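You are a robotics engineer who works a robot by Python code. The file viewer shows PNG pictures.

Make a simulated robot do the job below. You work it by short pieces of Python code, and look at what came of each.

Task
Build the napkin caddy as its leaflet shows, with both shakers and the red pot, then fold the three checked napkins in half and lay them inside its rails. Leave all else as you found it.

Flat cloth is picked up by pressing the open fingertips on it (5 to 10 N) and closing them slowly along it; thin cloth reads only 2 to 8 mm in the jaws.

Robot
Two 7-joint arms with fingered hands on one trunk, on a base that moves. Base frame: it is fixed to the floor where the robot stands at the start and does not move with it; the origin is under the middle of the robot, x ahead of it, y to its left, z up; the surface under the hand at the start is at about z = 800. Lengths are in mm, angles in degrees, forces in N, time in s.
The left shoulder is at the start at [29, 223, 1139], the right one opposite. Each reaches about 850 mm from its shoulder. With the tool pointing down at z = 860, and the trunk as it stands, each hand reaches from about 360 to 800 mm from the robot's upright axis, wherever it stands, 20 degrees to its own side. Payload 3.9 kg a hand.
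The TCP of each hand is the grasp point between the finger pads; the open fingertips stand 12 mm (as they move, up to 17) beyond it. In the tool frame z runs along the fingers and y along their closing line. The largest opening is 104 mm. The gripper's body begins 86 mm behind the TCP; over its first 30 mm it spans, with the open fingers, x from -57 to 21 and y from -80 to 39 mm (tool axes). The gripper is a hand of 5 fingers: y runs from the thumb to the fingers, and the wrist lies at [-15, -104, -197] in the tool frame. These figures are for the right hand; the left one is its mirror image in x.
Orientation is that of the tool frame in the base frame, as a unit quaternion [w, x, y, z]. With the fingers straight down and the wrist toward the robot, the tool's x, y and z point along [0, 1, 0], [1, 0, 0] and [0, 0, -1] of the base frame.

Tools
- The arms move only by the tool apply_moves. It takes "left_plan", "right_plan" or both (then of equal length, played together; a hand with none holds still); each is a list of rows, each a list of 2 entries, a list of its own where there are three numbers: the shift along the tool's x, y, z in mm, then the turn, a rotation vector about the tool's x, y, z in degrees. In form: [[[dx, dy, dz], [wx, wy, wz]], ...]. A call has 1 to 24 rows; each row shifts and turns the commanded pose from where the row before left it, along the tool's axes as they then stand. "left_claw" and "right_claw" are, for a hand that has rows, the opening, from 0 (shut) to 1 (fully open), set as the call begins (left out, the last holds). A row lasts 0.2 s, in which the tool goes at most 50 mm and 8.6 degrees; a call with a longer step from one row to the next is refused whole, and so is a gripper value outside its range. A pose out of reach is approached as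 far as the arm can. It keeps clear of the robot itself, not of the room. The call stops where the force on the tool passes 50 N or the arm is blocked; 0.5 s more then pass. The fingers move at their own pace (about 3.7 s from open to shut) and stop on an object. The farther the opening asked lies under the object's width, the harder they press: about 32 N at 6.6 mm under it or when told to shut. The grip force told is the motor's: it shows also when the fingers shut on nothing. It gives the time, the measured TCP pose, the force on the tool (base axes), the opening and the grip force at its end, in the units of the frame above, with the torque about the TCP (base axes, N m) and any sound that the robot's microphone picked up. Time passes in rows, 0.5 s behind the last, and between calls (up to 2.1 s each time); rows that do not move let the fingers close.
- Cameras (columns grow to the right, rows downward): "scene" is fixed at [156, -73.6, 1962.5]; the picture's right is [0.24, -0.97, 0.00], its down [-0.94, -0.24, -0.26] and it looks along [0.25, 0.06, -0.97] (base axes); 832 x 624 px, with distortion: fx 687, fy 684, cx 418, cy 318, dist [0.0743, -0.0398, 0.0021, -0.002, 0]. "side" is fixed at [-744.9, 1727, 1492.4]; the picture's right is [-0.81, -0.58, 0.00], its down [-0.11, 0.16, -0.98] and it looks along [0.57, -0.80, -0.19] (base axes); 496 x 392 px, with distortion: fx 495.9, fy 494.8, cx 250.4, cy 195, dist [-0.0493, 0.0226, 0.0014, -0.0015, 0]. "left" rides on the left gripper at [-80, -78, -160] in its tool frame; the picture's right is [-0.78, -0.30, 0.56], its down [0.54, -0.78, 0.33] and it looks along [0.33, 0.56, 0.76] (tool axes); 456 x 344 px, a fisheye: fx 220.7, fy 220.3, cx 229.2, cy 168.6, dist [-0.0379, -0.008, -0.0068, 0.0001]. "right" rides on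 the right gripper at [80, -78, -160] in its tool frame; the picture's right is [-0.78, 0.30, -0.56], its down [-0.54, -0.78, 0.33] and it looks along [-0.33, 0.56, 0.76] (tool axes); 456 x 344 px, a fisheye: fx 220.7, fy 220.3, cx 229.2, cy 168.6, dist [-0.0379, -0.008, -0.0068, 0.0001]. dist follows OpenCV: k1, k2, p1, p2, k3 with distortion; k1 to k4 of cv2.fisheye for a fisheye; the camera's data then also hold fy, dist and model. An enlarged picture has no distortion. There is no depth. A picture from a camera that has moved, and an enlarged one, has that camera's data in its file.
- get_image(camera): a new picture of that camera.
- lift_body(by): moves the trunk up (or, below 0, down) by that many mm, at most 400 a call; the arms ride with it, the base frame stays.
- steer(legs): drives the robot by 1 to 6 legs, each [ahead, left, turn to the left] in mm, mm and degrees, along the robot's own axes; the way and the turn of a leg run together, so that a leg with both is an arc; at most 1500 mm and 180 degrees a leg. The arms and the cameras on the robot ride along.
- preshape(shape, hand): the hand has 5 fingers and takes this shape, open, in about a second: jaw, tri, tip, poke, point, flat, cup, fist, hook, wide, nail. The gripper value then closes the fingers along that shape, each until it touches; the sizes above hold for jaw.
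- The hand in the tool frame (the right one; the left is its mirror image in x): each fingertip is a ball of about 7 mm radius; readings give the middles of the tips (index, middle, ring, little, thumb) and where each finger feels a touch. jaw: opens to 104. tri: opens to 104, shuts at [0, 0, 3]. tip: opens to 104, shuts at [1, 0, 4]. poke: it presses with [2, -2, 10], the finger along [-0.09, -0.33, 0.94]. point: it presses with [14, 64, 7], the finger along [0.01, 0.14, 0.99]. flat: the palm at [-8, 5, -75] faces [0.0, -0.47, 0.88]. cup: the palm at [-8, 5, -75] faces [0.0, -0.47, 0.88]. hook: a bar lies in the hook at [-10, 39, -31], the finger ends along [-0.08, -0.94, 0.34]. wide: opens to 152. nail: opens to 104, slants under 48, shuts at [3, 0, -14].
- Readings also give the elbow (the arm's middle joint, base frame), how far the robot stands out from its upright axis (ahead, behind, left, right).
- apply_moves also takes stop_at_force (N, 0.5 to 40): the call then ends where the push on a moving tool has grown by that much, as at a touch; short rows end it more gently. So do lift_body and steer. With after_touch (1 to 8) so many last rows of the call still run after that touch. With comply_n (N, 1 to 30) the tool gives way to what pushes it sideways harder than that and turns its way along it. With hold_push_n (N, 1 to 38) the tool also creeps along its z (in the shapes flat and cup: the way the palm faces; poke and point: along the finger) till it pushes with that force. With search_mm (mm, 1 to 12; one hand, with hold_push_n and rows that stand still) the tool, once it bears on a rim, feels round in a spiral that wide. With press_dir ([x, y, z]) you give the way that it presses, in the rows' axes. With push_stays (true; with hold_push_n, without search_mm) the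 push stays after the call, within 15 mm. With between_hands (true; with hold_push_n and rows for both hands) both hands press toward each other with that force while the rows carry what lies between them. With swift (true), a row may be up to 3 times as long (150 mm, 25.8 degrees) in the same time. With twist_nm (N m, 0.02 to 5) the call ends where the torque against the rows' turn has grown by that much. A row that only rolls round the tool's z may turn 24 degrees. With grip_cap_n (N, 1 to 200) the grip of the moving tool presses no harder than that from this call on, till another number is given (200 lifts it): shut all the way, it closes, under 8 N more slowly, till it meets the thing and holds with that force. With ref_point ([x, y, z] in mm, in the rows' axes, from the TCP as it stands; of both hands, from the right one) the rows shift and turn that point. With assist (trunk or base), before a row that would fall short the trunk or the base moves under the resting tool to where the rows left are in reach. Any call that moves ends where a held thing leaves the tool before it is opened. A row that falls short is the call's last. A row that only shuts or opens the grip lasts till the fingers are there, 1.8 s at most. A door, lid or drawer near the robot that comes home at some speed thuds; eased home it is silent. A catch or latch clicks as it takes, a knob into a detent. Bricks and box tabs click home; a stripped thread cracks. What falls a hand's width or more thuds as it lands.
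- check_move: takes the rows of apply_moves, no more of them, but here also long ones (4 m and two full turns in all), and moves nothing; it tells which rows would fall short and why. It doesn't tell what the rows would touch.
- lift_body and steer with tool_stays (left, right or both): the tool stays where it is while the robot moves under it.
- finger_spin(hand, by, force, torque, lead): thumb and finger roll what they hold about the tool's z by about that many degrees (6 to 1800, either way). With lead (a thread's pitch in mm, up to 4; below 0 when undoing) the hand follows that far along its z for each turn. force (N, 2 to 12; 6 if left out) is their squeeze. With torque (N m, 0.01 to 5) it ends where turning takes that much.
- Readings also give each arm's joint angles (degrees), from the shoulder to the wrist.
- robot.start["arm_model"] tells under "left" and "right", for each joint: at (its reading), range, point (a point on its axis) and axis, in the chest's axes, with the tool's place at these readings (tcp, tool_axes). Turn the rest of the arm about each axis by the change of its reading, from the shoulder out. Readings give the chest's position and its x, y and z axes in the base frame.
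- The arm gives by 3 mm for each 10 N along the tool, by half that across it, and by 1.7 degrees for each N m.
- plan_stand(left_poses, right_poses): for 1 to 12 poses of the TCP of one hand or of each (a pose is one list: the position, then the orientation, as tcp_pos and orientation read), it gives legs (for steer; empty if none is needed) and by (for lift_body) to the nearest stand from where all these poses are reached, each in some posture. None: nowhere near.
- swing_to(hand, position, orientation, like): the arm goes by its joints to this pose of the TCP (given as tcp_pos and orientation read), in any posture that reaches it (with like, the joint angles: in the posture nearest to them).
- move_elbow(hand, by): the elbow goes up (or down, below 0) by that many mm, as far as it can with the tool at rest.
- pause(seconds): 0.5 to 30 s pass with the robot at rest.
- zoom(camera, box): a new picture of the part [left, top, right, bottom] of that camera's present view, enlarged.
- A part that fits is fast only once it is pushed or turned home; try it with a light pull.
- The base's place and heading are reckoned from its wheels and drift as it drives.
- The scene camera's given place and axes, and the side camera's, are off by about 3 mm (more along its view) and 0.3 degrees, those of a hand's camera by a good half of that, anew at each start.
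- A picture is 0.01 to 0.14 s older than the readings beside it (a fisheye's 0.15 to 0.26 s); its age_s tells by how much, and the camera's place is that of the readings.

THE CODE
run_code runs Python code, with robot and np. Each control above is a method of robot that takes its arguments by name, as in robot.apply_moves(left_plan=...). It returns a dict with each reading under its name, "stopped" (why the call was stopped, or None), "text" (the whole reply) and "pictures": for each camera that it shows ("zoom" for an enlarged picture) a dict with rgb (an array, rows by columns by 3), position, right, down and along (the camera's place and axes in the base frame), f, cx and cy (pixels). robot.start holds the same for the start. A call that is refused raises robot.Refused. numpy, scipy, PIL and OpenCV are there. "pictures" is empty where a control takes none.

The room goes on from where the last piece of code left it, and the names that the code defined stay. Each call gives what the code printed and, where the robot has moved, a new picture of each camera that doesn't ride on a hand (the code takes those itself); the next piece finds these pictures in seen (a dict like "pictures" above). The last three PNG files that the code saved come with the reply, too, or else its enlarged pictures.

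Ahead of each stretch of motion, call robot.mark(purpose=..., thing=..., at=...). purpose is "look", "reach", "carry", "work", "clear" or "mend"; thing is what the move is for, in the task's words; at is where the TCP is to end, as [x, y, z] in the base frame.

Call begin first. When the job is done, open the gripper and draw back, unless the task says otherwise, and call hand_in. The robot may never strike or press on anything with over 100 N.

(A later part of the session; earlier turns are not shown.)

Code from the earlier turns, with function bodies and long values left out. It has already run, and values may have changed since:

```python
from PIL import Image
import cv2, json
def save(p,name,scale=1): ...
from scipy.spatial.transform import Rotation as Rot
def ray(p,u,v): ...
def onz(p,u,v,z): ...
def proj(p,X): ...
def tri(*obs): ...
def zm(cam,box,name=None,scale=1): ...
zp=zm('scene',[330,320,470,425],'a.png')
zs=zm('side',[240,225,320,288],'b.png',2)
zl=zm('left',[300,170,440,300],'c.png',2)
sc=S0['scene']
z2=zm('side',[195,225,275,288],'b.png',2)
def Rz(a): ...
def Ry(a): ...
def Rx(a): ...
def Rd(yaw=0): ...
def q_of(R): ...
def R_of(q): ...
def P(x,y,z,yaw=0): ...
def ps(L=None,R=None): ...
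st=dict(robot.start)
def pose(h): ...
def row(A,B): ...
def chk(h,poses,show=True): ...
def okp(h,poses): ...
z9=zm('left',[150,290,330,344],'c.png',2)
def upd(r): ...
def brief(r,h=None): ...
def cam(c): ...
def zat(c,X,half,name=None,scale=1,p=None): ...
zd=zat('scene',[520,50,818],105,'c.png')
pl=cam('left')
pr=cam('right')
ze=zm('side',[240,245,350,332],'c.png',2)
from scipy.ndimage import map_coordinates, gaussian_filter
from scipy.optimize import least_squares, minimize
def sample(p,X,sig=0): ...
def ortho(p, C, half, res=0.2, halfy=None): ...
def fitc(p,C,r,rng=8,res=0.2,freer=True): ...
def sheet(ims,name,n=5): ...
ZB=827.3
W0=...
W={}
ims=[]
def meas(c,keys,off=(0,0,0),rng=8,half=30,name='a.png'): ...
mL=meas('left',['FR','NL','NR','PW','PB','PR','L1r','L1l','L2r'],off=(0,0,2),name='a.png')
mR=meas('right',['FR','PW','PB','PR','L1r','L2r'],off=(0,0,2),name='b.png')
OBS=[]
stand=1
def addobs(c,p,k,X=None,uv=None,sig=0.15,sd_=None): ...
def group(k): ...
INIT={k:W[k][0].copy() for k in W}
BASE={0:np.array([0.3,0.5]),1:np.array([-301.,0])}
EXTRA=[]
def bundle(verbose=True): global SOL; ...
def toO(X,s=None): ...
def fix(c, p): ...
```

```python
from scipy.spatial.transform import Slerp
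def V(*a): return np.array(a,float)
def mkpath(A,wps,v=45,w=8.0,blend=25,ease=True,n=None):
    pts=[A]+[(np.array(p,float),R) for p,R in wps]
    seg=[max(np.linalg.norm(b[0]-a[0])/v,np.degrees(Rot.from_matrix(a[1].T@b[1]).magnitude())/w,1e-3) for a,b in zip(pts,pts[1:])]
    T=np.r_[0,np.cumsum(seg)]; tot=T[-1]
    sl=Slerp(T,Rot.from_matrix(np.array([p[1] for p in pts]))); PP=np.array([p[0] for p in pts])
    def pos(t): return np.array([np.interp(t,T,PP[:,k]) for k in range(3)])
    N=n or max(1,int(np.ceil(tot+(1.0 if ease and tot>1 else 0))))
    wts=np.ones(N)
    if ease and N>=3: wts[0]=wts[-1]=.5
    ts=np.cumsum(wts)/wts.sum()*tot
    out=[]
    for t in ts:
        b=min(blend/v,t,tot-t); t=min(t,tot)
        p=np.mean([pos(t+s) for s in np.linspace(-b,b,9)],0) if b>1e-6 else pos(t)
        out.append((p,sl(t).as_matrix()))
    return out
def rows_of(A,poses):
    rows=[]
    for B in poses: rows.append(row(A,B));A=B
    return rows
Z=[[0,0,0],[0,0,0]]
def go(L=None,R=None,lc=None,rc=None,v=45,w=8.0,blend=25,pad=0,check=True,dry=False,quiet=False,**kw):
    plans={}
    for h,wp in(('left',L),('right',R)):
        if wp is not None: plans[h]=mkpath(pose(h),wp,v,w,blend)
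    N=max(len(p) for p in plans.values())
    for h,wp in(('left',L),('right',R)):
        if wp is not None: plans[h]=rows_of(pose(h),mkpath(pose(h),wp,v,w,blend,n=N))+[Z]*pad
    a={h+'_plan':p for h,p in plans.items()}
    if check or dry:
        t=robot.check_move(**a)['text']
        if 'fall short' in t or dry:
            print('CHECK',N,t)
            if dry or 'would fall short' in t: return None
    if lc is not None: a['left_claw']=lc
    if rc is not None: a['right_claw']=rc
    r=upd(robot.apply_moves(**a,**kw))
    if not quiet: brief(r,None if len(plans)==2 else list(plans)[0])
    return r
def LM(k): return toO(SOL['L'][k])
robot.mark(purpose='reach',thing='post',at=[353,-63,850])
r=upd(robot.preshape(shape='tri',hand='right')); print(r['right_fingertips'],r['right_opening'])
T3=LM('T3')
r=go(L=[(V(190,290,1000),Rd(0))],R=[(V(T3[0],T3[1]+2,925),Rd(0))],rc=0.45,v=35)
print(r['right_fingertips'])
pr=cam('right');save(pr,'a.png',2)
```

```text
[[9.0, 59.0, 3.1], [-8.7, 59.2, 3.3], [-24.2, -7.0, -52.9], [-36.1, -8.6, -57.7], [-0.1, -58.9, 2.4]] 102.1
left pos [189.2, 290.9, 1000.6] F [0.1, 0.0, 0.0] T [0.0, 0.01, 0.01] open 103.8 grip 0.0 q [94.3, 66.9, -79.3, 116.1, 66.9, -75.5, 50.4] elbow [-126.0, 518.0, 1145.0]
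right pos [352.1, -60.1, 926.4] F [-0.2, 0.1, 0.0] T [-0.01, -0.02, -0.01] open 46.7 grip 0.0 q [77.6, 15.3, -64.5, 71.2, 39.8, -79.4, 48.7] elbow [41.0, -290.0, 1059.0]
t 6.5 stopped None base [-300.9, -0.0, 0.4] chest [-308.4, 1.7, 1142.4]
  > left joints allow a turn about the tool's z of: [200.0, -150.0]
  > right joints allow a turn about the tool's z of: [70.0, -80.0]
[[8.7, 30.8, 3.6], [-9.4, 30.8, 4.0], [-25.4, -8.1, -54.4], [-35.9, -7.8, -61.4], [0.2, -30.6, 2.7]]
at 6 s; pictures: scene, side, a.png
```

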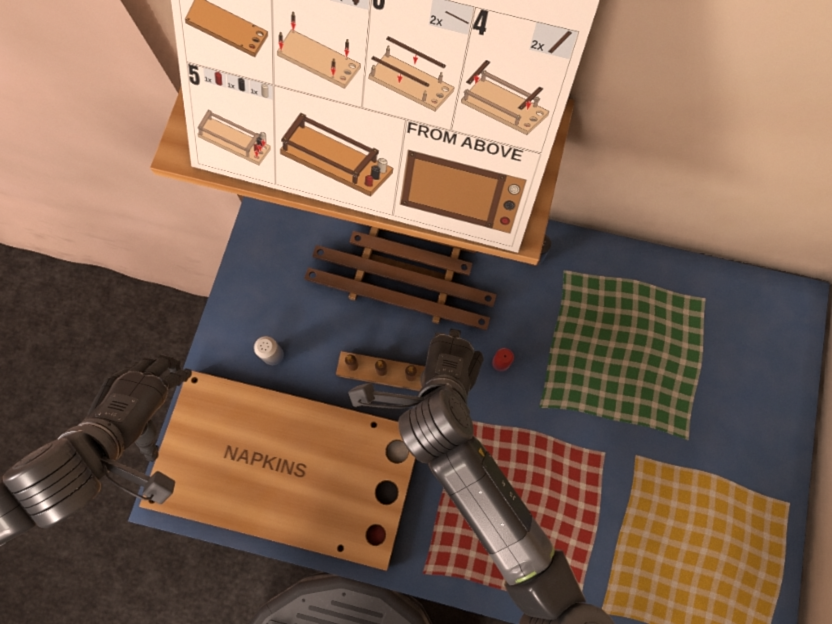

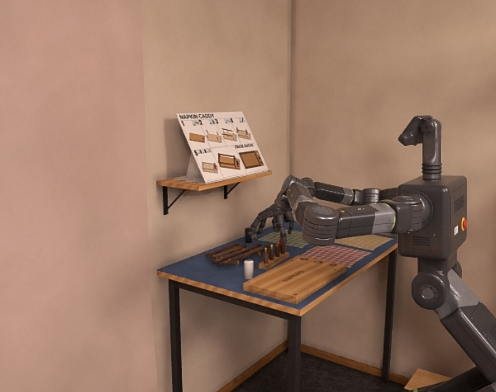

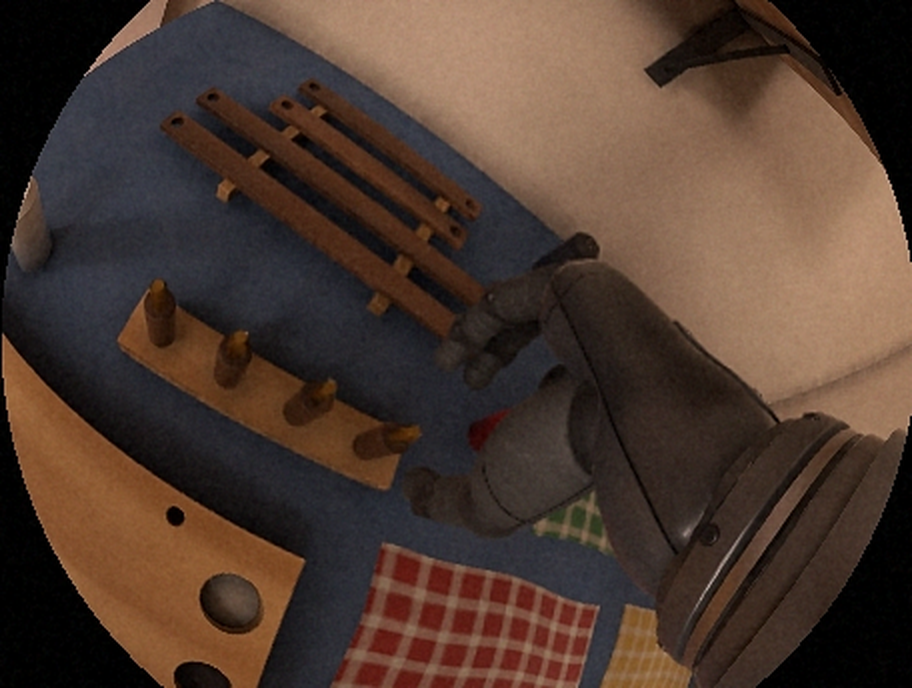

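```python
RAD={k:W[k][1] for k in W}; RAD.update(S2l=6.1,S2r=6.1,T0=2.9,T1=2.9,T2=2.9,T3=2.9)
def obs(c,keys,rng=3,half=28,name='a.png',sig=.2,add=True):
    p=cam(c);ims=[];out={}
    for k in keys:
        X=LM(k); z=zat(c,X,half,p=p); zf=fix(c,z)
        cc,rr,v=fitc(zf,X,RAD[k],rng=rng); uv=proj(zf,cc)[0]
        if add: addobs(c,z,k,uv=uv,sig=sig)
        out[k]=cc; ims.append(v); print(c,k,cc,'d',(cc-X)[:2],round(rr,2))
    if name: sheet(ims,name)
    return out
o=obs('right',['FR','PW','L1l','L2l','S1l','S2l','S2r','S1r'],name='a.png',sig=.3)
o=obs('left',['FR','NR','NL','PW','PB'],name='b.png',sig=.25)
zt=zm('right',[150,175,230,255],'c.png',2)
print(proj(fix('right',zt),[LM('T2'),LM('T3')])*2)
```

```text
right FR [255.58  24.96 831.48] d [ 1.07 -0.28] 5.62
right PW [223.77 -22.88 831.48] d [ 1.2  -0.01] 19.32
right L1l [481.73 197.36 823.84] d [ 0.12 -0.64] 6.03
right L2l [525.46 195.81 823.84] d [-0.21 -0.66] 6.05
right S1l [567.28 139.53 823.84] d [-0.42 -0.42] 5.99
right S2l [611.1  138.17 823.84] d [-1.15  0.23] 5.94
right S2r [604.13 -56.72 823.84] d [-1.19  1.2 ] 5.9
right S1r [560.33 -55.47 823.84] d [-0.64  0.44] 5.91
left FR [255.37  24.53 831.48] d [ 0.85 -0.71] 5.55
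left NR [ 60.37  25.51 831.48] d [1.97 0.4 ] 4.08
left NL [ 58.98 330.51 831.48] d [ 0.78 -0.87] 5.61
left PW [223.74 -23.44 831.48] d [ 1.17 -0.57] 19.23
left PB [157.75 -23.84 831.48] d [ 1.27 -0.87] 19.14
[[225.81 207.55]
 [678.59 429.75]]
at 6 s; pictures: a.png, b.png, c.png
```

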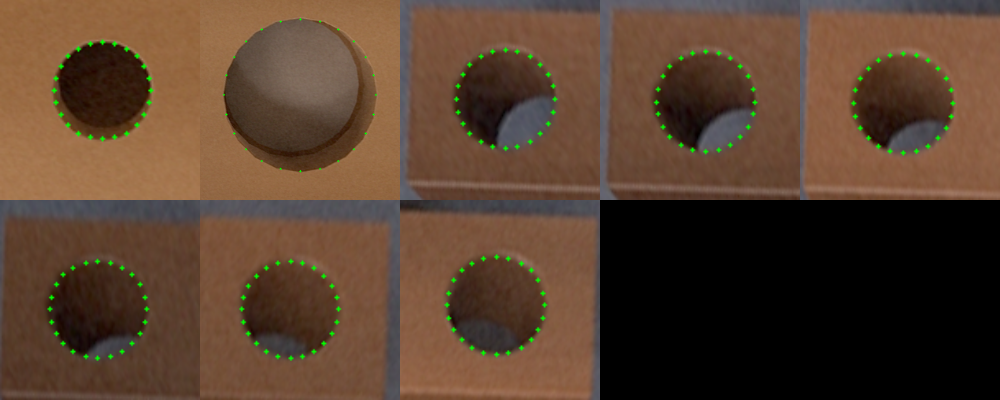

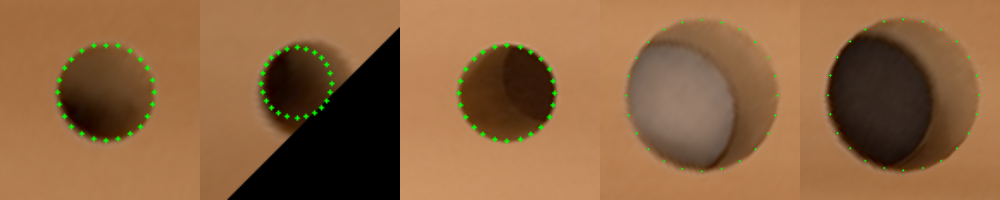

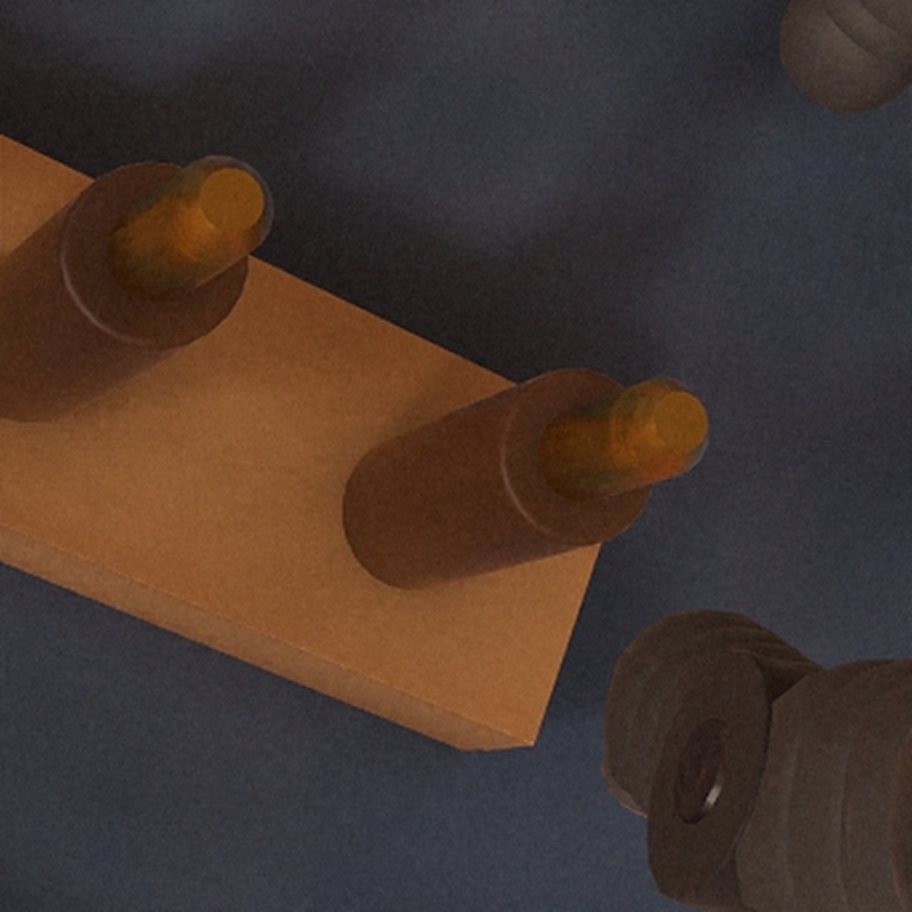

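```python
OBS[:]=[o for o in OBS if not(o['c']=='left' and o['k']=='NR' and abs(o['o'][1]-210)<20)]
addobs('right',zt,'T2',uv=(231.5/2,198.5/2),sig=.2);addobs('right',zt,'T3',uv=(679.5/2,419.5/2),sig=.2)
bundle()
T3=LM('T3')
r=go(R=[(V(T3[0],T3[1],900),Rd(0)),(V(T3[0],T3[1],850),Rd(0))],v=25,rc=0.38)
zt=zm('right',[190,160,290,260],'a.png',2)
```

```text
rms 0.45960341755205747
{'scene': array([-1.57, -1.83, -3.39,  0.11,  0.25,  0.05]), 'side': array([-3.28, -0.24,  2.35,  0.14,  0.07,  0.14]), 'left': array([ 1.17,  1.22, -0.81, -0.03,  0.13,  0.18]), 'right': array([-0.01, -0.08,  0.55, -0.1 ,  0.04,  0.08])}
{0: array([ 0.07,  0.02, -0.02]), 1: array([-4.69,  0.5 , -0.03])}
FL [259.98 330.03 831.24] -> now [255.46 330.24 831.24]
FR [259.44  24.01 831.24] -> now [254.76  24.22 831.24]
L1l [486.89 196.31 823.4 ] -> now [482.3 196.4 823.4]
L1r [ 475.96 -109.72  823.4 ] -> now [ 471.21 -109.62  823.4 ]
L2l [530.82 194.7  823.4 ] -> now [526.23 194.76 823.4 ]
L2r [ 519.97 -111.31  823.4 ] -> now [ 515.22 -111.24  823.4 ]
NL [ 63.9  330.33 831.24] -> now [ 59.38 330.64 831.24]
NR [ 63.38  24.32 831.24] -> now [ 58.7   24.63 831.24]
PB [161.32 -23.93 831.24] -> now [156.61 -23.67 831.24]
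PR [ 95.22 -23.65 831.24] -> now [ 90.52 -23.36 831.24]
PW [227.44 -23.97 831.24] -> now [222.74 -23.75 831.24]
S1l [572.76 138.12 823.4 ] -> now [568.14 138.16 823.4 ]
S1r [565.69 -57.68 823.4 ] -> now [560.97 -57.63 823.4 ]
S2l [616.67 136.75 823.4 ] -> now [612.05 136.77 823.4 ]
S2r [609.45 -59.03 823.4 ] -> now [604.72 -59.   823.4 ]
T0 [348.82  85.25 888.51] -> now [344.17  85.41 888.51]
T1 [351.83  35.18 888.51] -> now [347.15  35.34 888.51]
T2 [355.05 -14.7  888.51] -> now [350.35 -14.54 888.51]
T3 [358.24 -64.55 888.51] -> now [353.51 -64.39 888.51]
[]
right pos [353.9, -64.5, 849.9] F [0.0, -0.4, -0.1] T [0.06, -0.01, 0.03] open 38.0 grip 0.0 q [70.6, 15.1, -65.9, 68.2, 35.1, -71.8, 50.1] elbow [29.0, -289.0, 1022.0]
t 7.8 stopped None base [-300.9, -0.0, 0.4] chest [-308.4, 1.6, 1142.4]
  > right joints allow a turn about the tool's z of: [70.0, -80.0]
at 8 s; pictures: scene, side, a.png
```

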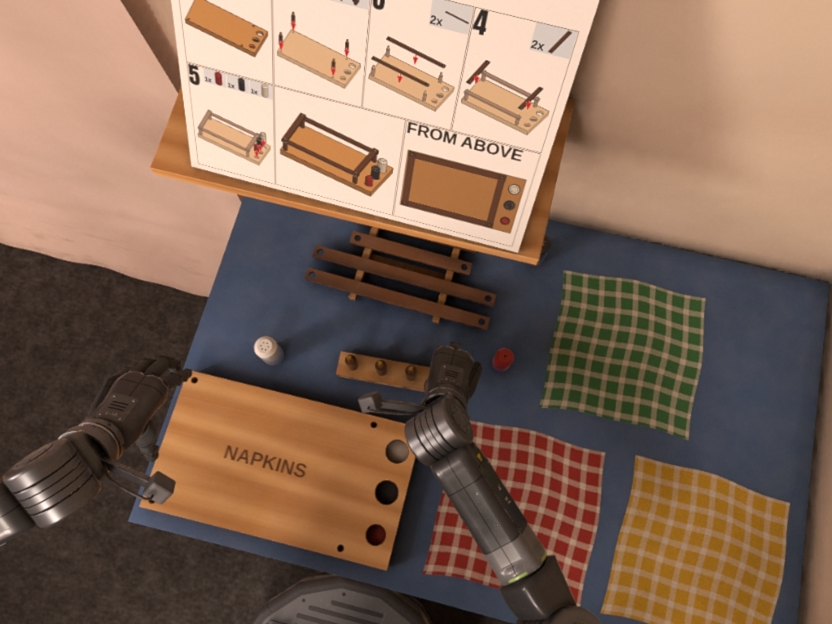

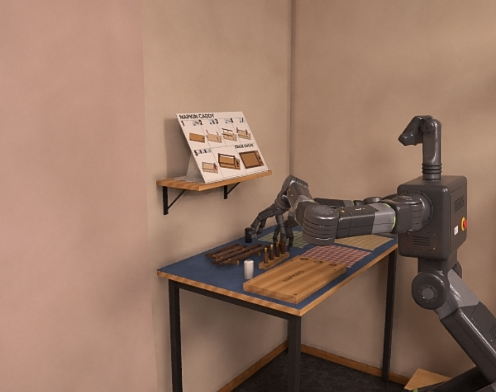

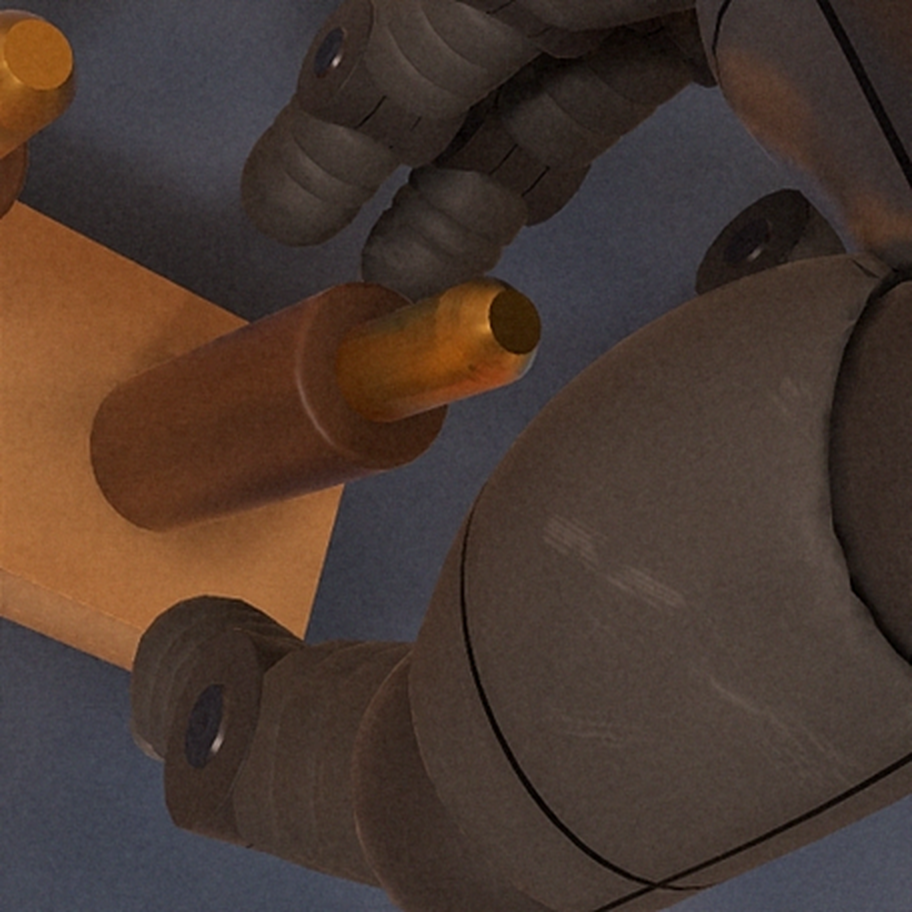

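```python
addobs('right',zt,'T3',uv=(514.5/2,319.5/2),sig=.2);addobs('right',zt,'T2',uv=(37.5/2,54.5/2),sig=.2)
zf=fix('right',zt)
print(onz(zf,514.5/2,319.5/2,888.5))
c,rr,v1=fitc(zf,V(353.6,-64.4,865.3),9.5,rng=2);print(c,rr)
c,rr,v2=fitc(zf,V(353.6,-64.4,821.3),9.5,rng=2);print(c,rr)
def hold(h,n=1,claw=None,**kw):
    a={h+'_plan':[Z]*n}
    if claw is not None:a[h+'_claw']=claw
    r=upd(robot.apply_moves(**a,**kw));brief(r,h);print(r[h+'_fingertips']);return r
r=hold('right',1,0.0)
zt2=zm('right',[190,160,290,260],'a.png',2);sheet([v1,v2],'b.png')
```

```text
[352.54 -61.5  888.5 ]
[353.   -62.03 865.3 ] 9.157643794035813
[353.1  -62.01 821.3 ] 9.033943459888793
right pos [353.8, -64.2, 849.7] F [-0.9, -0.5, 0.7] T [0.01, -0.02, 0.01] open 7.0 grip 22.2 q [70.6, 15.1, -65.9, 68.2, 35.0, -71.8, 50.1] elbow [29.0, -289.0, 1021.0]
t 9.9 stopped None base [-300.9, -0.0, 0.4] chest [-308.4, 1.7, 1142.3]
  > right joints allow a turn about the tool's z of: [70.0, -80.0]
[[10.4, -0.7, 0.8], [-12.5, 13.8, 4.3], [-24.4, -6.3, -62.5], [-36.4, -8.3, -67.1], [1.0, -8.5, 1.3]]
at 10 s; pictures: scene, side, a.png, b.png
```

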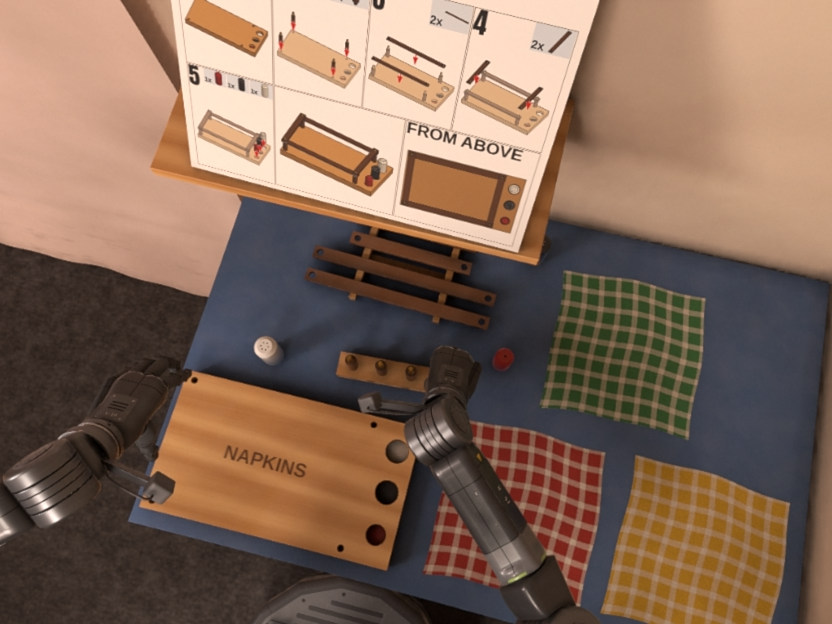

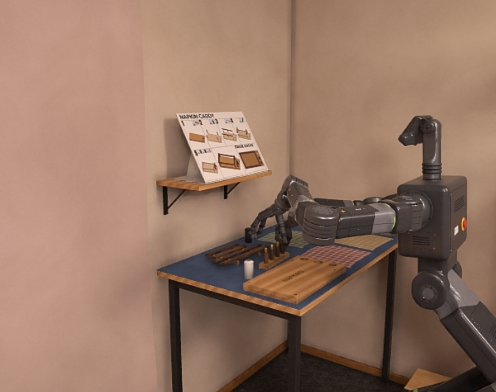

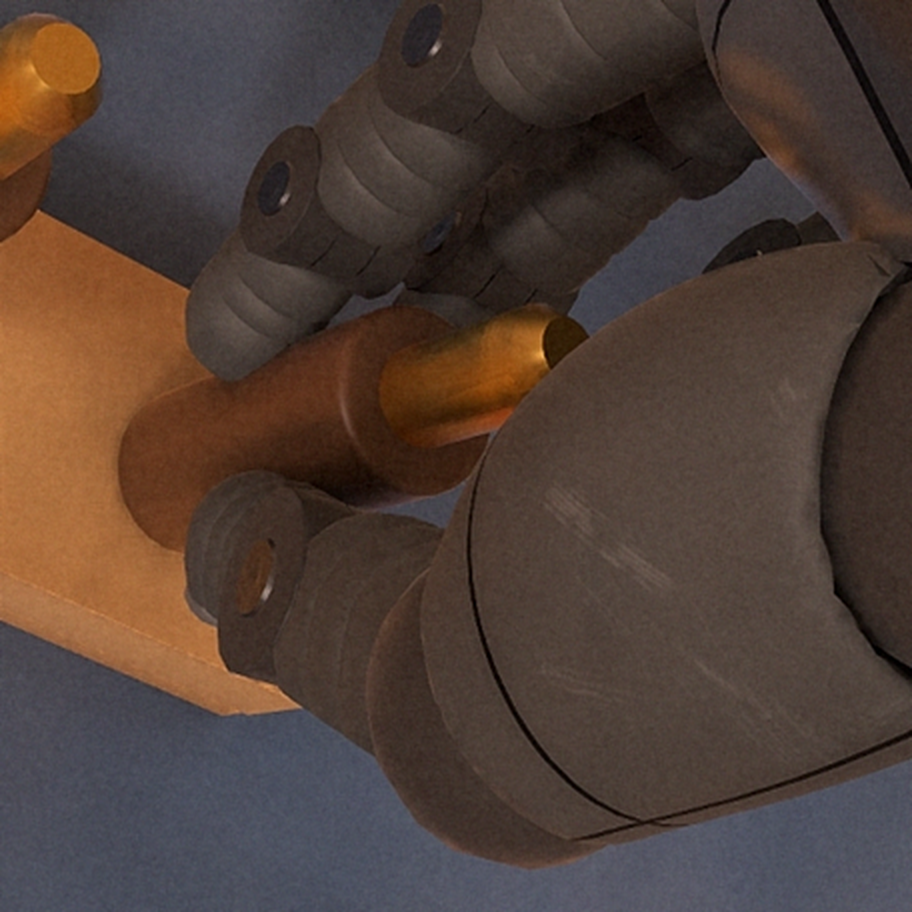

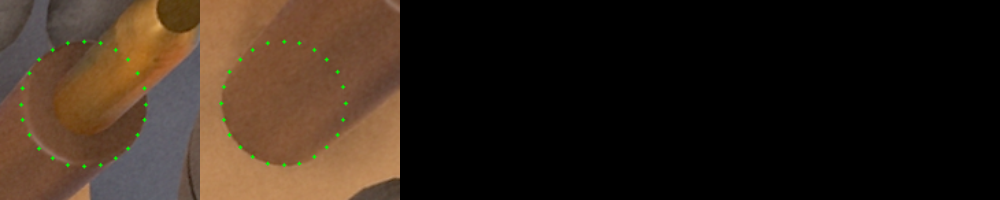

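```python
def draw(p,curves,name,scale=2,gain=1.0):
    im=cv2.resize(np.clip((np.asarray(p['rgb'])/255.)**0.75*255*gain,0,255).astype('uint8'),None,fx=scale,fy=scale,interpolation=cv2.INTER_CUBIC)
    for X in curves:
        for u,v in proj(p,X): cv2.circle(im,(int(round((u+.5)*scale-.5)),int(round((v+.5)*scale-.5))),1,(0,255,0),-1)
    Image.fromarray(im).save(name)
def circ(C,r,ax=(0,0,1),n=36):
    ax=np.array(ax,float);ax/=np.linalg.norm(ax);a=np.cross(ax,[1,0,0.01]);a/=np.linalg.norm(a);b=np.cross(ax,a);t=np.linspace(0,2*np.pi,n,endpoint=False)
    return np.array(C)+r*(np.cos(t)[:,None]*a+np.sin(t)[:,None]*b)
def ball(p,C,r): return circ(C,r,np.array(C)-p['position'])
bundle()
p0,R_=pose('right'); zf2=fix('right',zt2)
c1,rr,v1=fitc(zf2,V(353.6,-66,865.3),9.1,rng=4,freer=False);print(c1,rr)
c2,rr,v2=fitc(zf2,V(353.6,-66,821.3),9.1,rng=4,freer=False);print(c2,rr)
draw(zf2,[ball(zf2,p0+R_@np.array(t),7) for t in np.array(st['right_fingertips'])[[0,1,4]]]+[circ(c1,9.1),circ(c2,9.1)],'a.png')
print(onz(zf2,65/2,57/2,888.5),onz(fix('right',zt),37.5/2,54.5/2,888.5))
zq=zat('side',[352,-40,860],40,'b.png',2)
```

```text
rms 0.834504137798998
{'scene': array([-2.04, -1.88, -3.41,  0.1 ,  0.25,  0.06]), 'side': array([-3.73, -0.66,  2.15,  0.11,  0.08,  0.11]), 'left': array([ 0.85,  1.37, -0.67, -0.04,  0.15,  0.21]), 'right': array([ 0.39, -0.07,  0.66, -0.13, -0.08,  0.1 ])}
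{0: array([ 0.07,  0.03, -0.02]), 1: array([-4.72,  0.53, -0.05])}
FL [259.9  330.52 831.22] -> now [255.45 330.6  831.22]
FR [259.3   24.46 831.22] -> now [254.6   24.54 831.22]
L1l [486.91 196.83 823.07] -> now [482.36 196.72 823.07]
L1r [ 475.9  -109.3   823.07] -> now [ 471.1  -109.4   823.07]
L2l [530.85 195.2  823.07] -> now [526.3  195.06 823.07]
L2r [ 519.91 -110.89  823.07] -> now [ 515.11 -111.03  823.07]
NL [ 63.79 330.85 831.22] -> now [ 59.34 331.08 831.22]
NR [ 63.24  24.82 831.22] -> now [ 58.54  25.06 831.22]
PB [161.18 -23.45 831.22] -> now [156.44 -23.29 831.22]
PR [ 95.06 -23.15 831.22] -> now [ 90.33 -22.94 831.22]
PW [227.31 -23.54 831.22] -> now [222.57 -23.44 831.22]
S1l [572.77 138.56 823.07] -> now [568.16 138.38 823.07]
S1r [565.6  -57.29 823.07] -> now [560.84 -57.46 823.07]
S2l [616.67 137.16 823.07] -> now [612.06 136.95 823.07]
S2r [609.23 -58.65 823.07] -> now [604.47 -58.86 823.07]
T0 [348.79  85.76 887.98] -> now [344.14  85.76 887.98]
T1 [351.8   35.67 887.98] -> now [347.11  35.67 887.98]
T2 [354.9  -14.16 887.98] -> now [350.18 -14.16 887.98]
T3 [358.28 -63.97 887.98] -> now [353.52 -63.97 887.98]
[('right', 1, 'T2', np.float64(0.62)), ('right', 1, 'T3', np.float64(0.56)), ('right', 1, 'T3', np.float64(1.75)), ('right', 1, 'T2', np.float64(0.92))]
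[352.71 -67.35 865.3 ] 9.1
[352.05 -66.15 821.3 ] 9.1
[350.11 -15.22 888.5 ] [349.26 -13.21 888.5 ]
at 10 s; pictures: a.png, b.png
```

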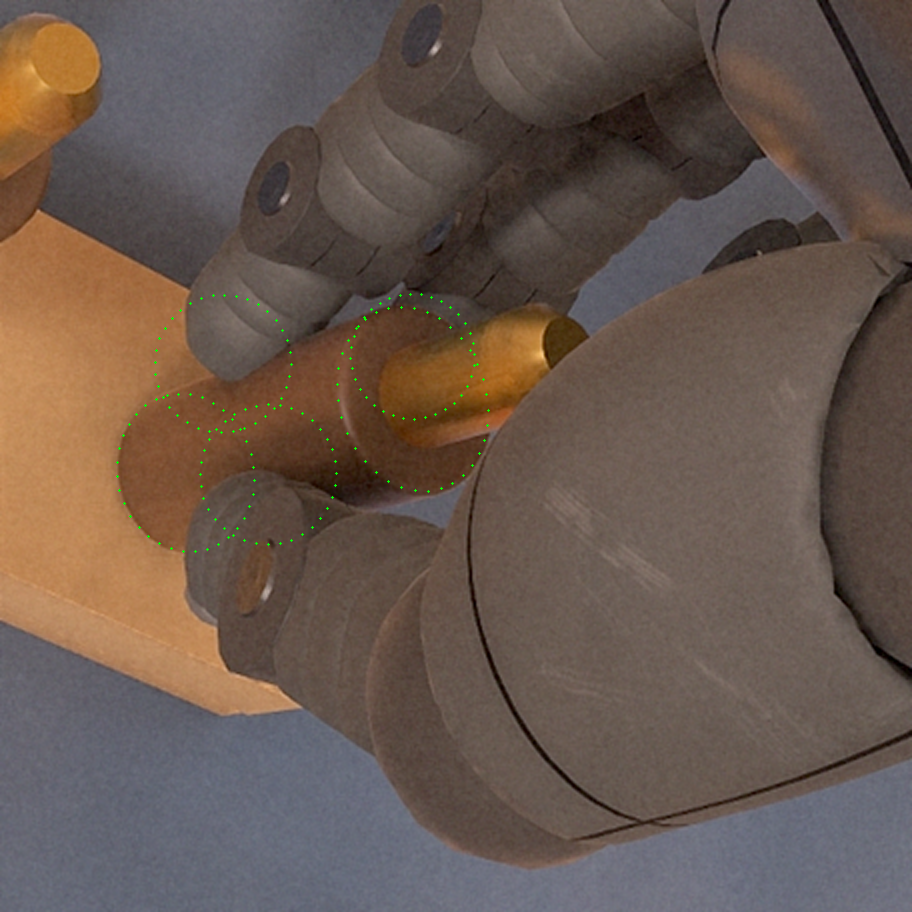

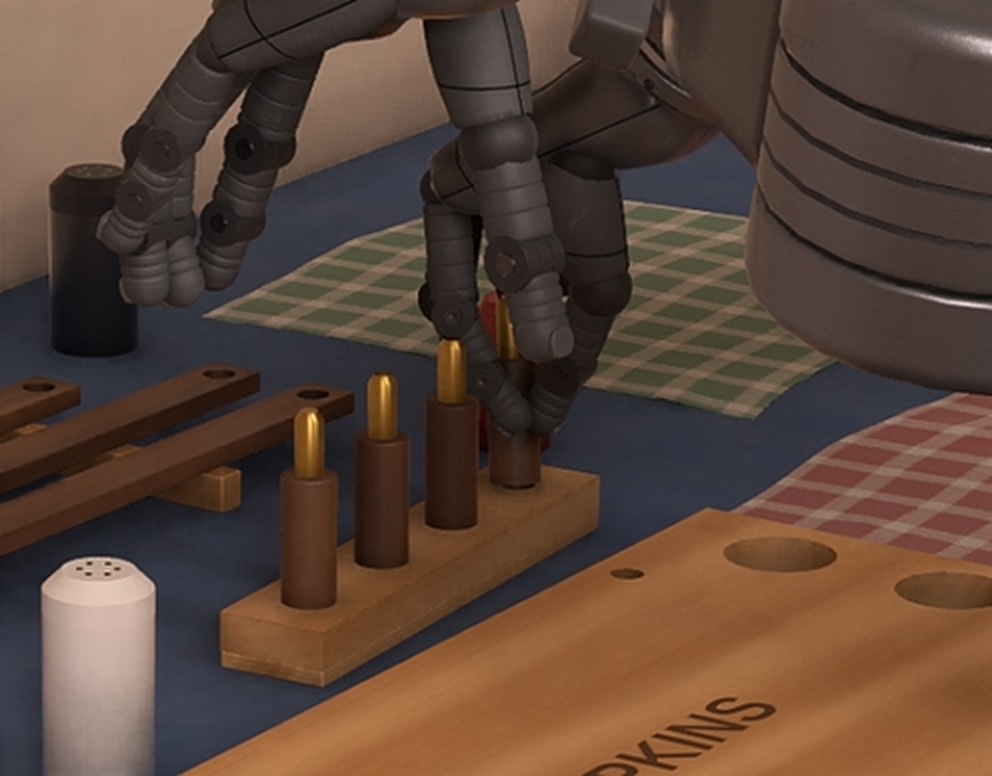

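```python
r=robot.get_image(camera='right');print(r['text'][:600])
zt3=zm('right',[190,160,290,260],'c.png',2);zf3=fix('right',zt3)
draw(zf3,[ball(zf3,p0+R_@np.array(t),7) for t in np.array(st['right_fingertips'])[[0,1,4]]]+[circ(c1,9.1),circ(c2,9.1)],'a.png')
zq=zat('side',[352,-64,860],20,'b.png',2)
```

```text
taken
at 10 s; pictures: c.png, a.png, b.png
```

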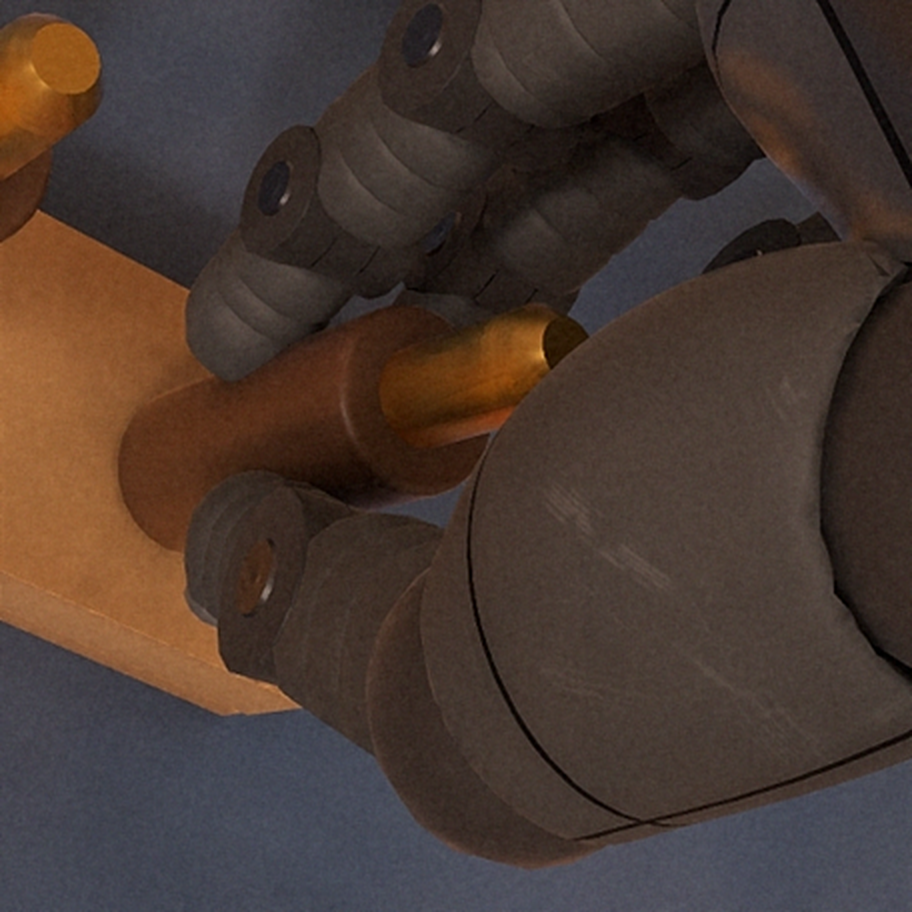

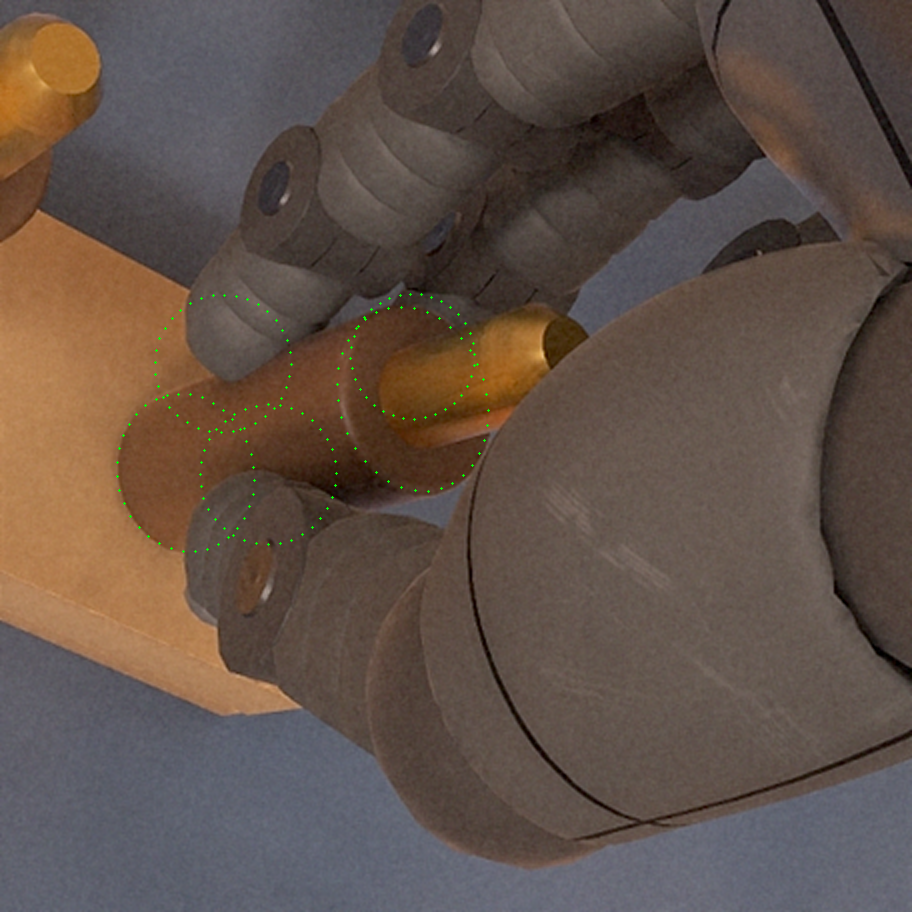

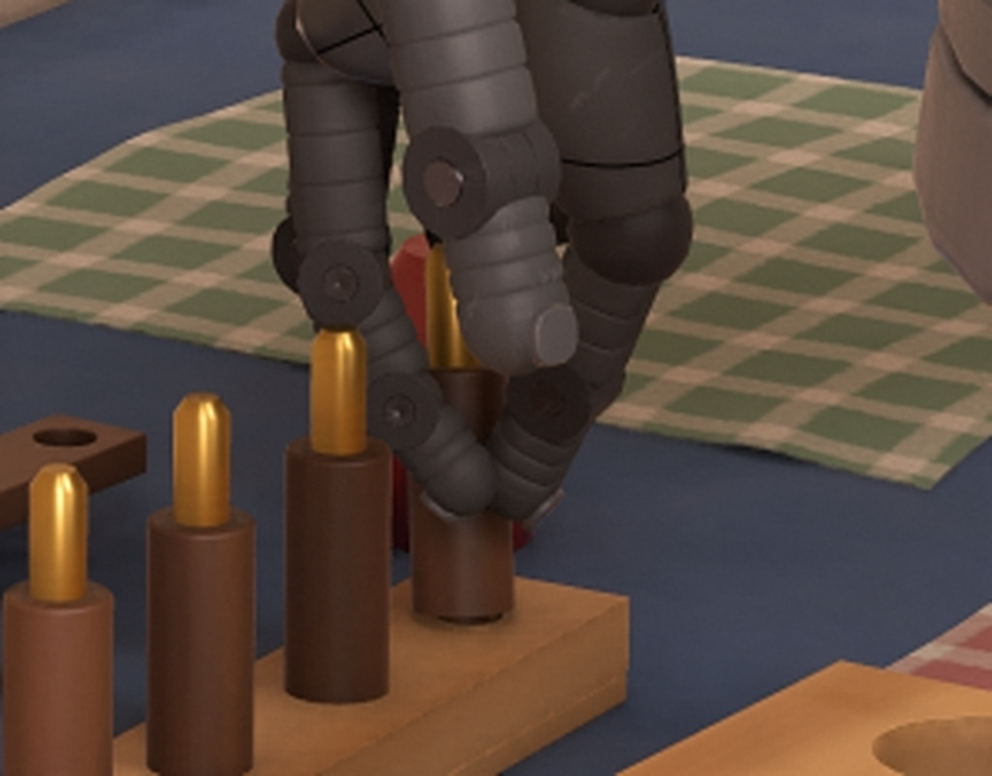

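```python
r=upd(robot.pause(seconds=0.5));print(r['text'])
p0,R_=pose('right')
zt3=zm('right',[190,160,290,260]);zf3=fix('right',zt3)
draw(zf3,[ball(zf3,p0+R_@np.array(t),7) for t in np.array(st['right_fingertips'])[[0,1,4]]]+[circ(c1,9.1),circ(c2,9.1)],'a.png')
zq=zat('side',[352,-64,860],20,'b.png',2)
```

```text
time: 10.5
left_tcp_pos: [189.4, 290.4, 1000.7]
left_orientation: [0.001, 0.708, 0.706, 0.001]
left_wrist_force: [0.3, -0.1, 0.0]
left_mean force: [0.14, -0.03, -0.02]
left_wrist_torque: [0.01, 0.03, 0.01]
left_opening: 103.8
left_gripper_force: 0.1
left_shape: jaw
left_fingertips: [[-6.3, 58.5, 3.6], [10.6, 58.9, 4.7], [27.7, 60.2, -0.7], [42.9, 57.2, -19.5], [0.4, -59.4, 2.2]]
left_joint angles: [94.3, 66.8, -79.3, 116.0, 66.9, -75.4, 50.3]
left_elbow: [-126.0, 517.0, 1145.0]
right_tcp_pos: [354.1, -64.7, 850.6]
right_orientation: [-0.002, 0.709, 0.705, 0.001]
right_wrist_force: [-0.3, -0.7, 1.5]
right_mean force: [-0.64, -0.21, 1.51]
right_wrist_torque: [-0.01, -0.05, 0.0]
right_opening: 6.4
right_gripper_force: 26.6
right_shape: tri
right_fingertips: [[7.5, -1.8, 0.2], [-10.3, 17.8, 6.0], [-24.9, -5.6, -65.0], [-37.0, -6.0, -69.3], [-3.0, -7.2, -0.1]]
right_touch: [[4.6, 3.3, 3.1], [-8.2, 14.9, 5.7], -, -, [-2.5, -2.2, 1.3]]
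right_joint angles: [70.7, 15.1, -65.9, 68.2, 35.0, -71.9, 50.1]
right_elbow: [29.0, -289.0, 1022.0]
trunk travel left (down, up): [-257.0, 135.0]
robot x, y, heading: [-301.0, -0.0, 0.4]
stands out: [710.0, 390.0, 590.0, 370.0]
chest position: [-308.6, 1.4, 1142.4]
chest axes: [[0.9977, 0.0046, -0.0674], [-0.0047, 1.0, -0.0011], [0.0674, 0.0015, 0.9977]]
at 11 s; pictures: scene, side, a.png, b.png
```

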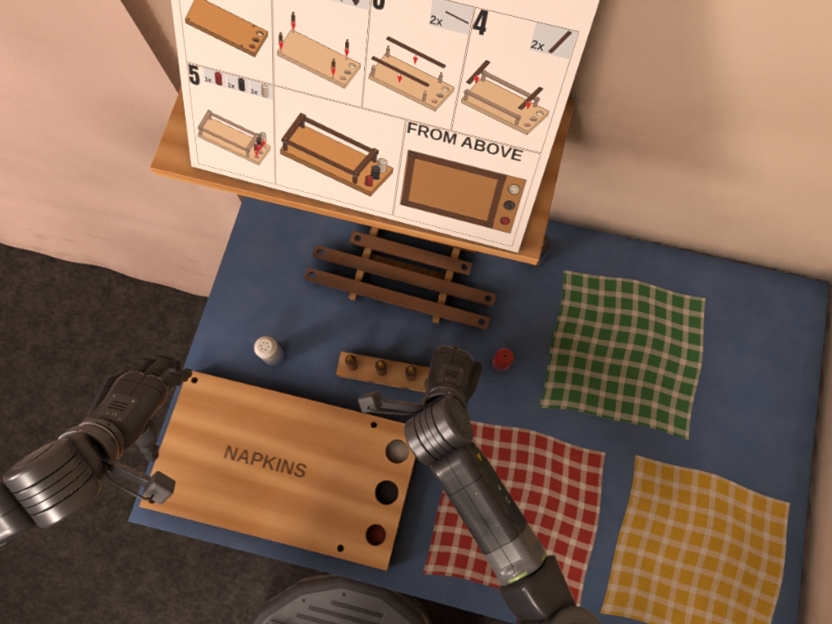

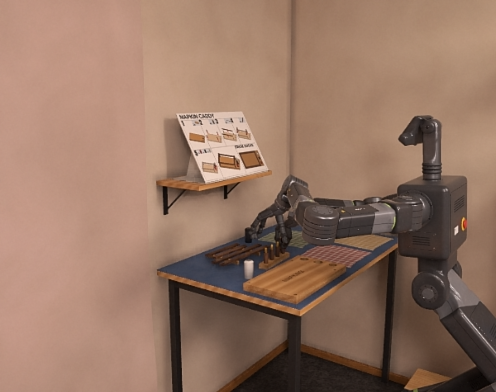

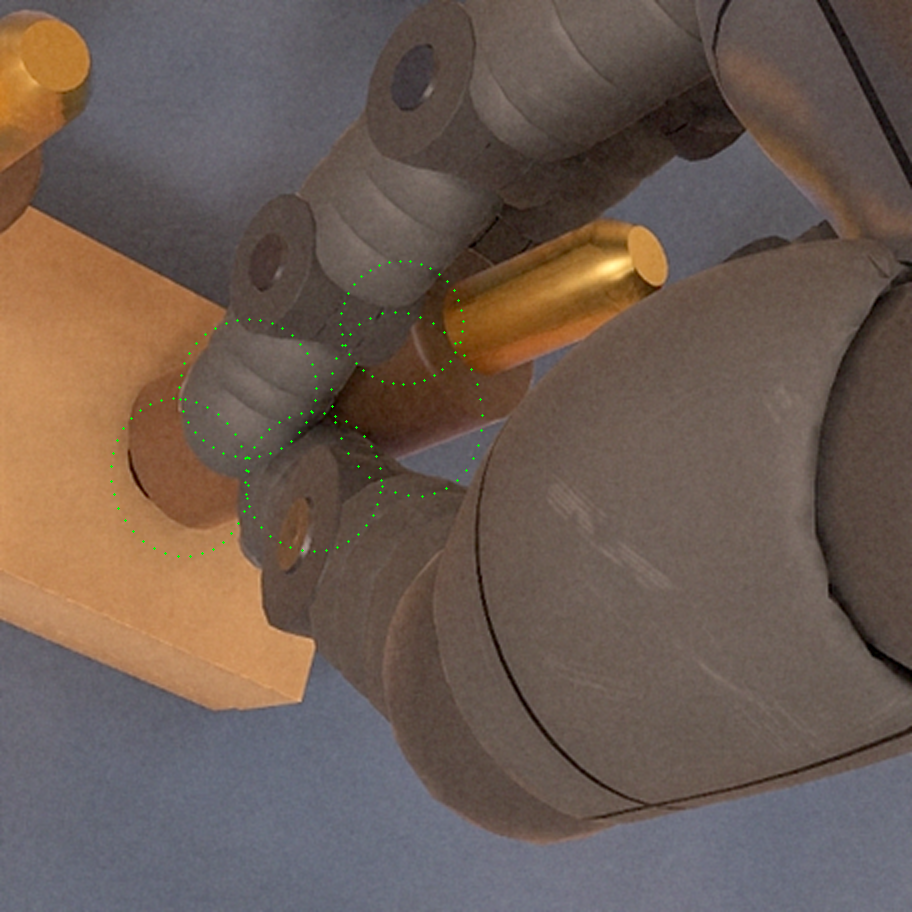

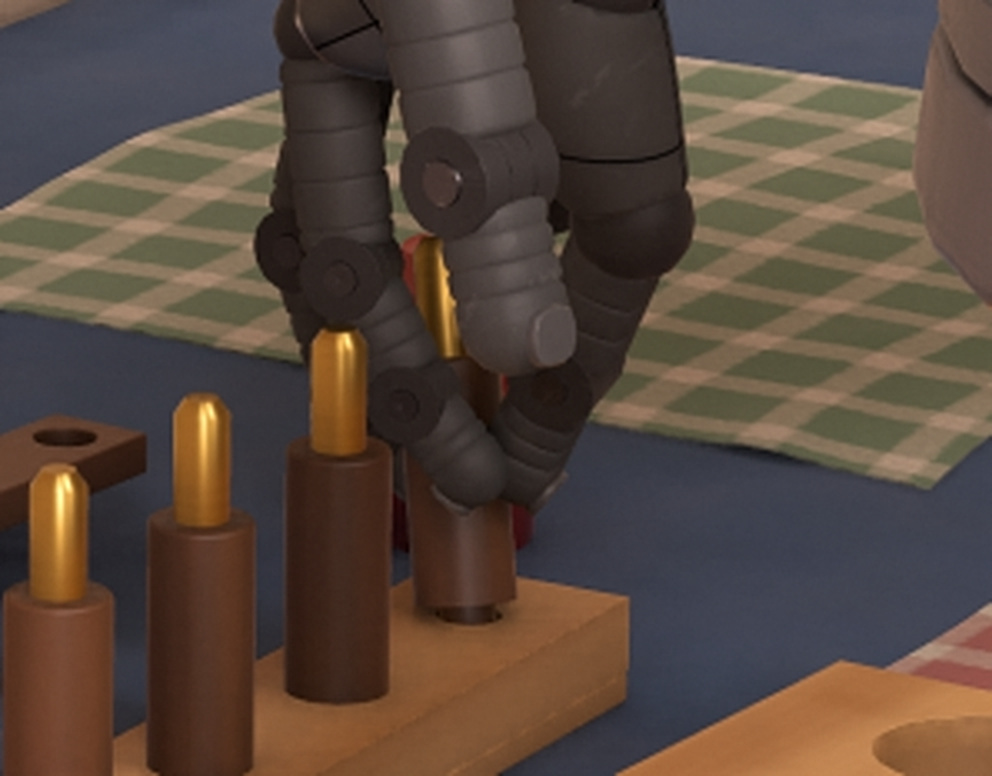

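```python
robot.mark(purpose='mend',thing='post',at=[353.5,-64.3,850])
r=hold('right',5,0.30)
OBS[:]=[o for o in OBS if not((o['c']=='right' and o['o'][0]>200 and o['s']==1) or (o['c']=='left' and o['s']==1 and abs(o['o'][1]-210)<20))]
for o in OBS:
    if o['s']==1 and o['c'] in('left','right'): o['s']=9
BASE[9]=BASE[1]
o=obs('right',['FR','PW','L1l','L2l','S1l'],name='a.png',sig=.3)
o=obs('left',['FR','NL','PW','PB'],name='b.png',sig=.25)
zt=zm('right',[190,160,290,260]);zf=fix('right',zt);p0,R_=pose('right')
draw(zf,[ball(zf,p0+R_@np.array(t),7) for t in np.array(st['right_fingertips'])[[0,1,4]]]+[circ(LM('T3'),2.9),circ(LM('T3')-[0,0,23.2],9.1),circ(LM('T3')-[0,0,67.2],9.1),circ(LM('T2'),2.9)],'c.png')
```

```text
right pos [354.0, -64.3, 849.9] F [-0.3, 0.1, -0.1] T [0.0, -0.05, -0.01] open 31.0 grip 0.0 q [70.6, 15.1, -65.9, 68.2, 35.0, -71.8, 50.1] elbow [29.0, -289.0, 1021.0]
t 12.7 stopped None base [-300.9, -0.0, 0.4] chest [-308.4, 1.6, 1142.3]
  > right joints allow a turn about the tool's z of: [70.0, -80.0]
[[8.7, 23.1, 4.2], [-9.0, 23.0, 4.4], [-25.3, -7.3, -55.5], [-35.3, -7.8, -61.9], [-0.2, -23.5, 3.1]]
right FR [255.86  24.5  831.22] d [ 1.26 -0.03] 5.65
right PW [223.92 -23.13 831.22] d [1.35 0.31] 19.3
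right L1l [482.65 196.09 823.07] d [ 0.3  -0.64] 5.95
right L2l [526.21 194.11 823.07] d [-0.08 -0.95] 5.91
right S1l [567.57 137.67 823.07] d [-0.59 -0.71] 5.9
left FR [254.83  25.28 831.22] d [0.23 0.74] 5.53
left NL [ 60.3  330.97 831.22] d [ 0.96 -0.11] 5.6
left PW [223.13 -22.44 831.22] d [0.56 1.01] 19.15
left PB [157.28 -22.49 831.22] d [0.83 0.8 ] 19.06
at 13 s; pictures: scene, side, a.png, b.png, c.png
```

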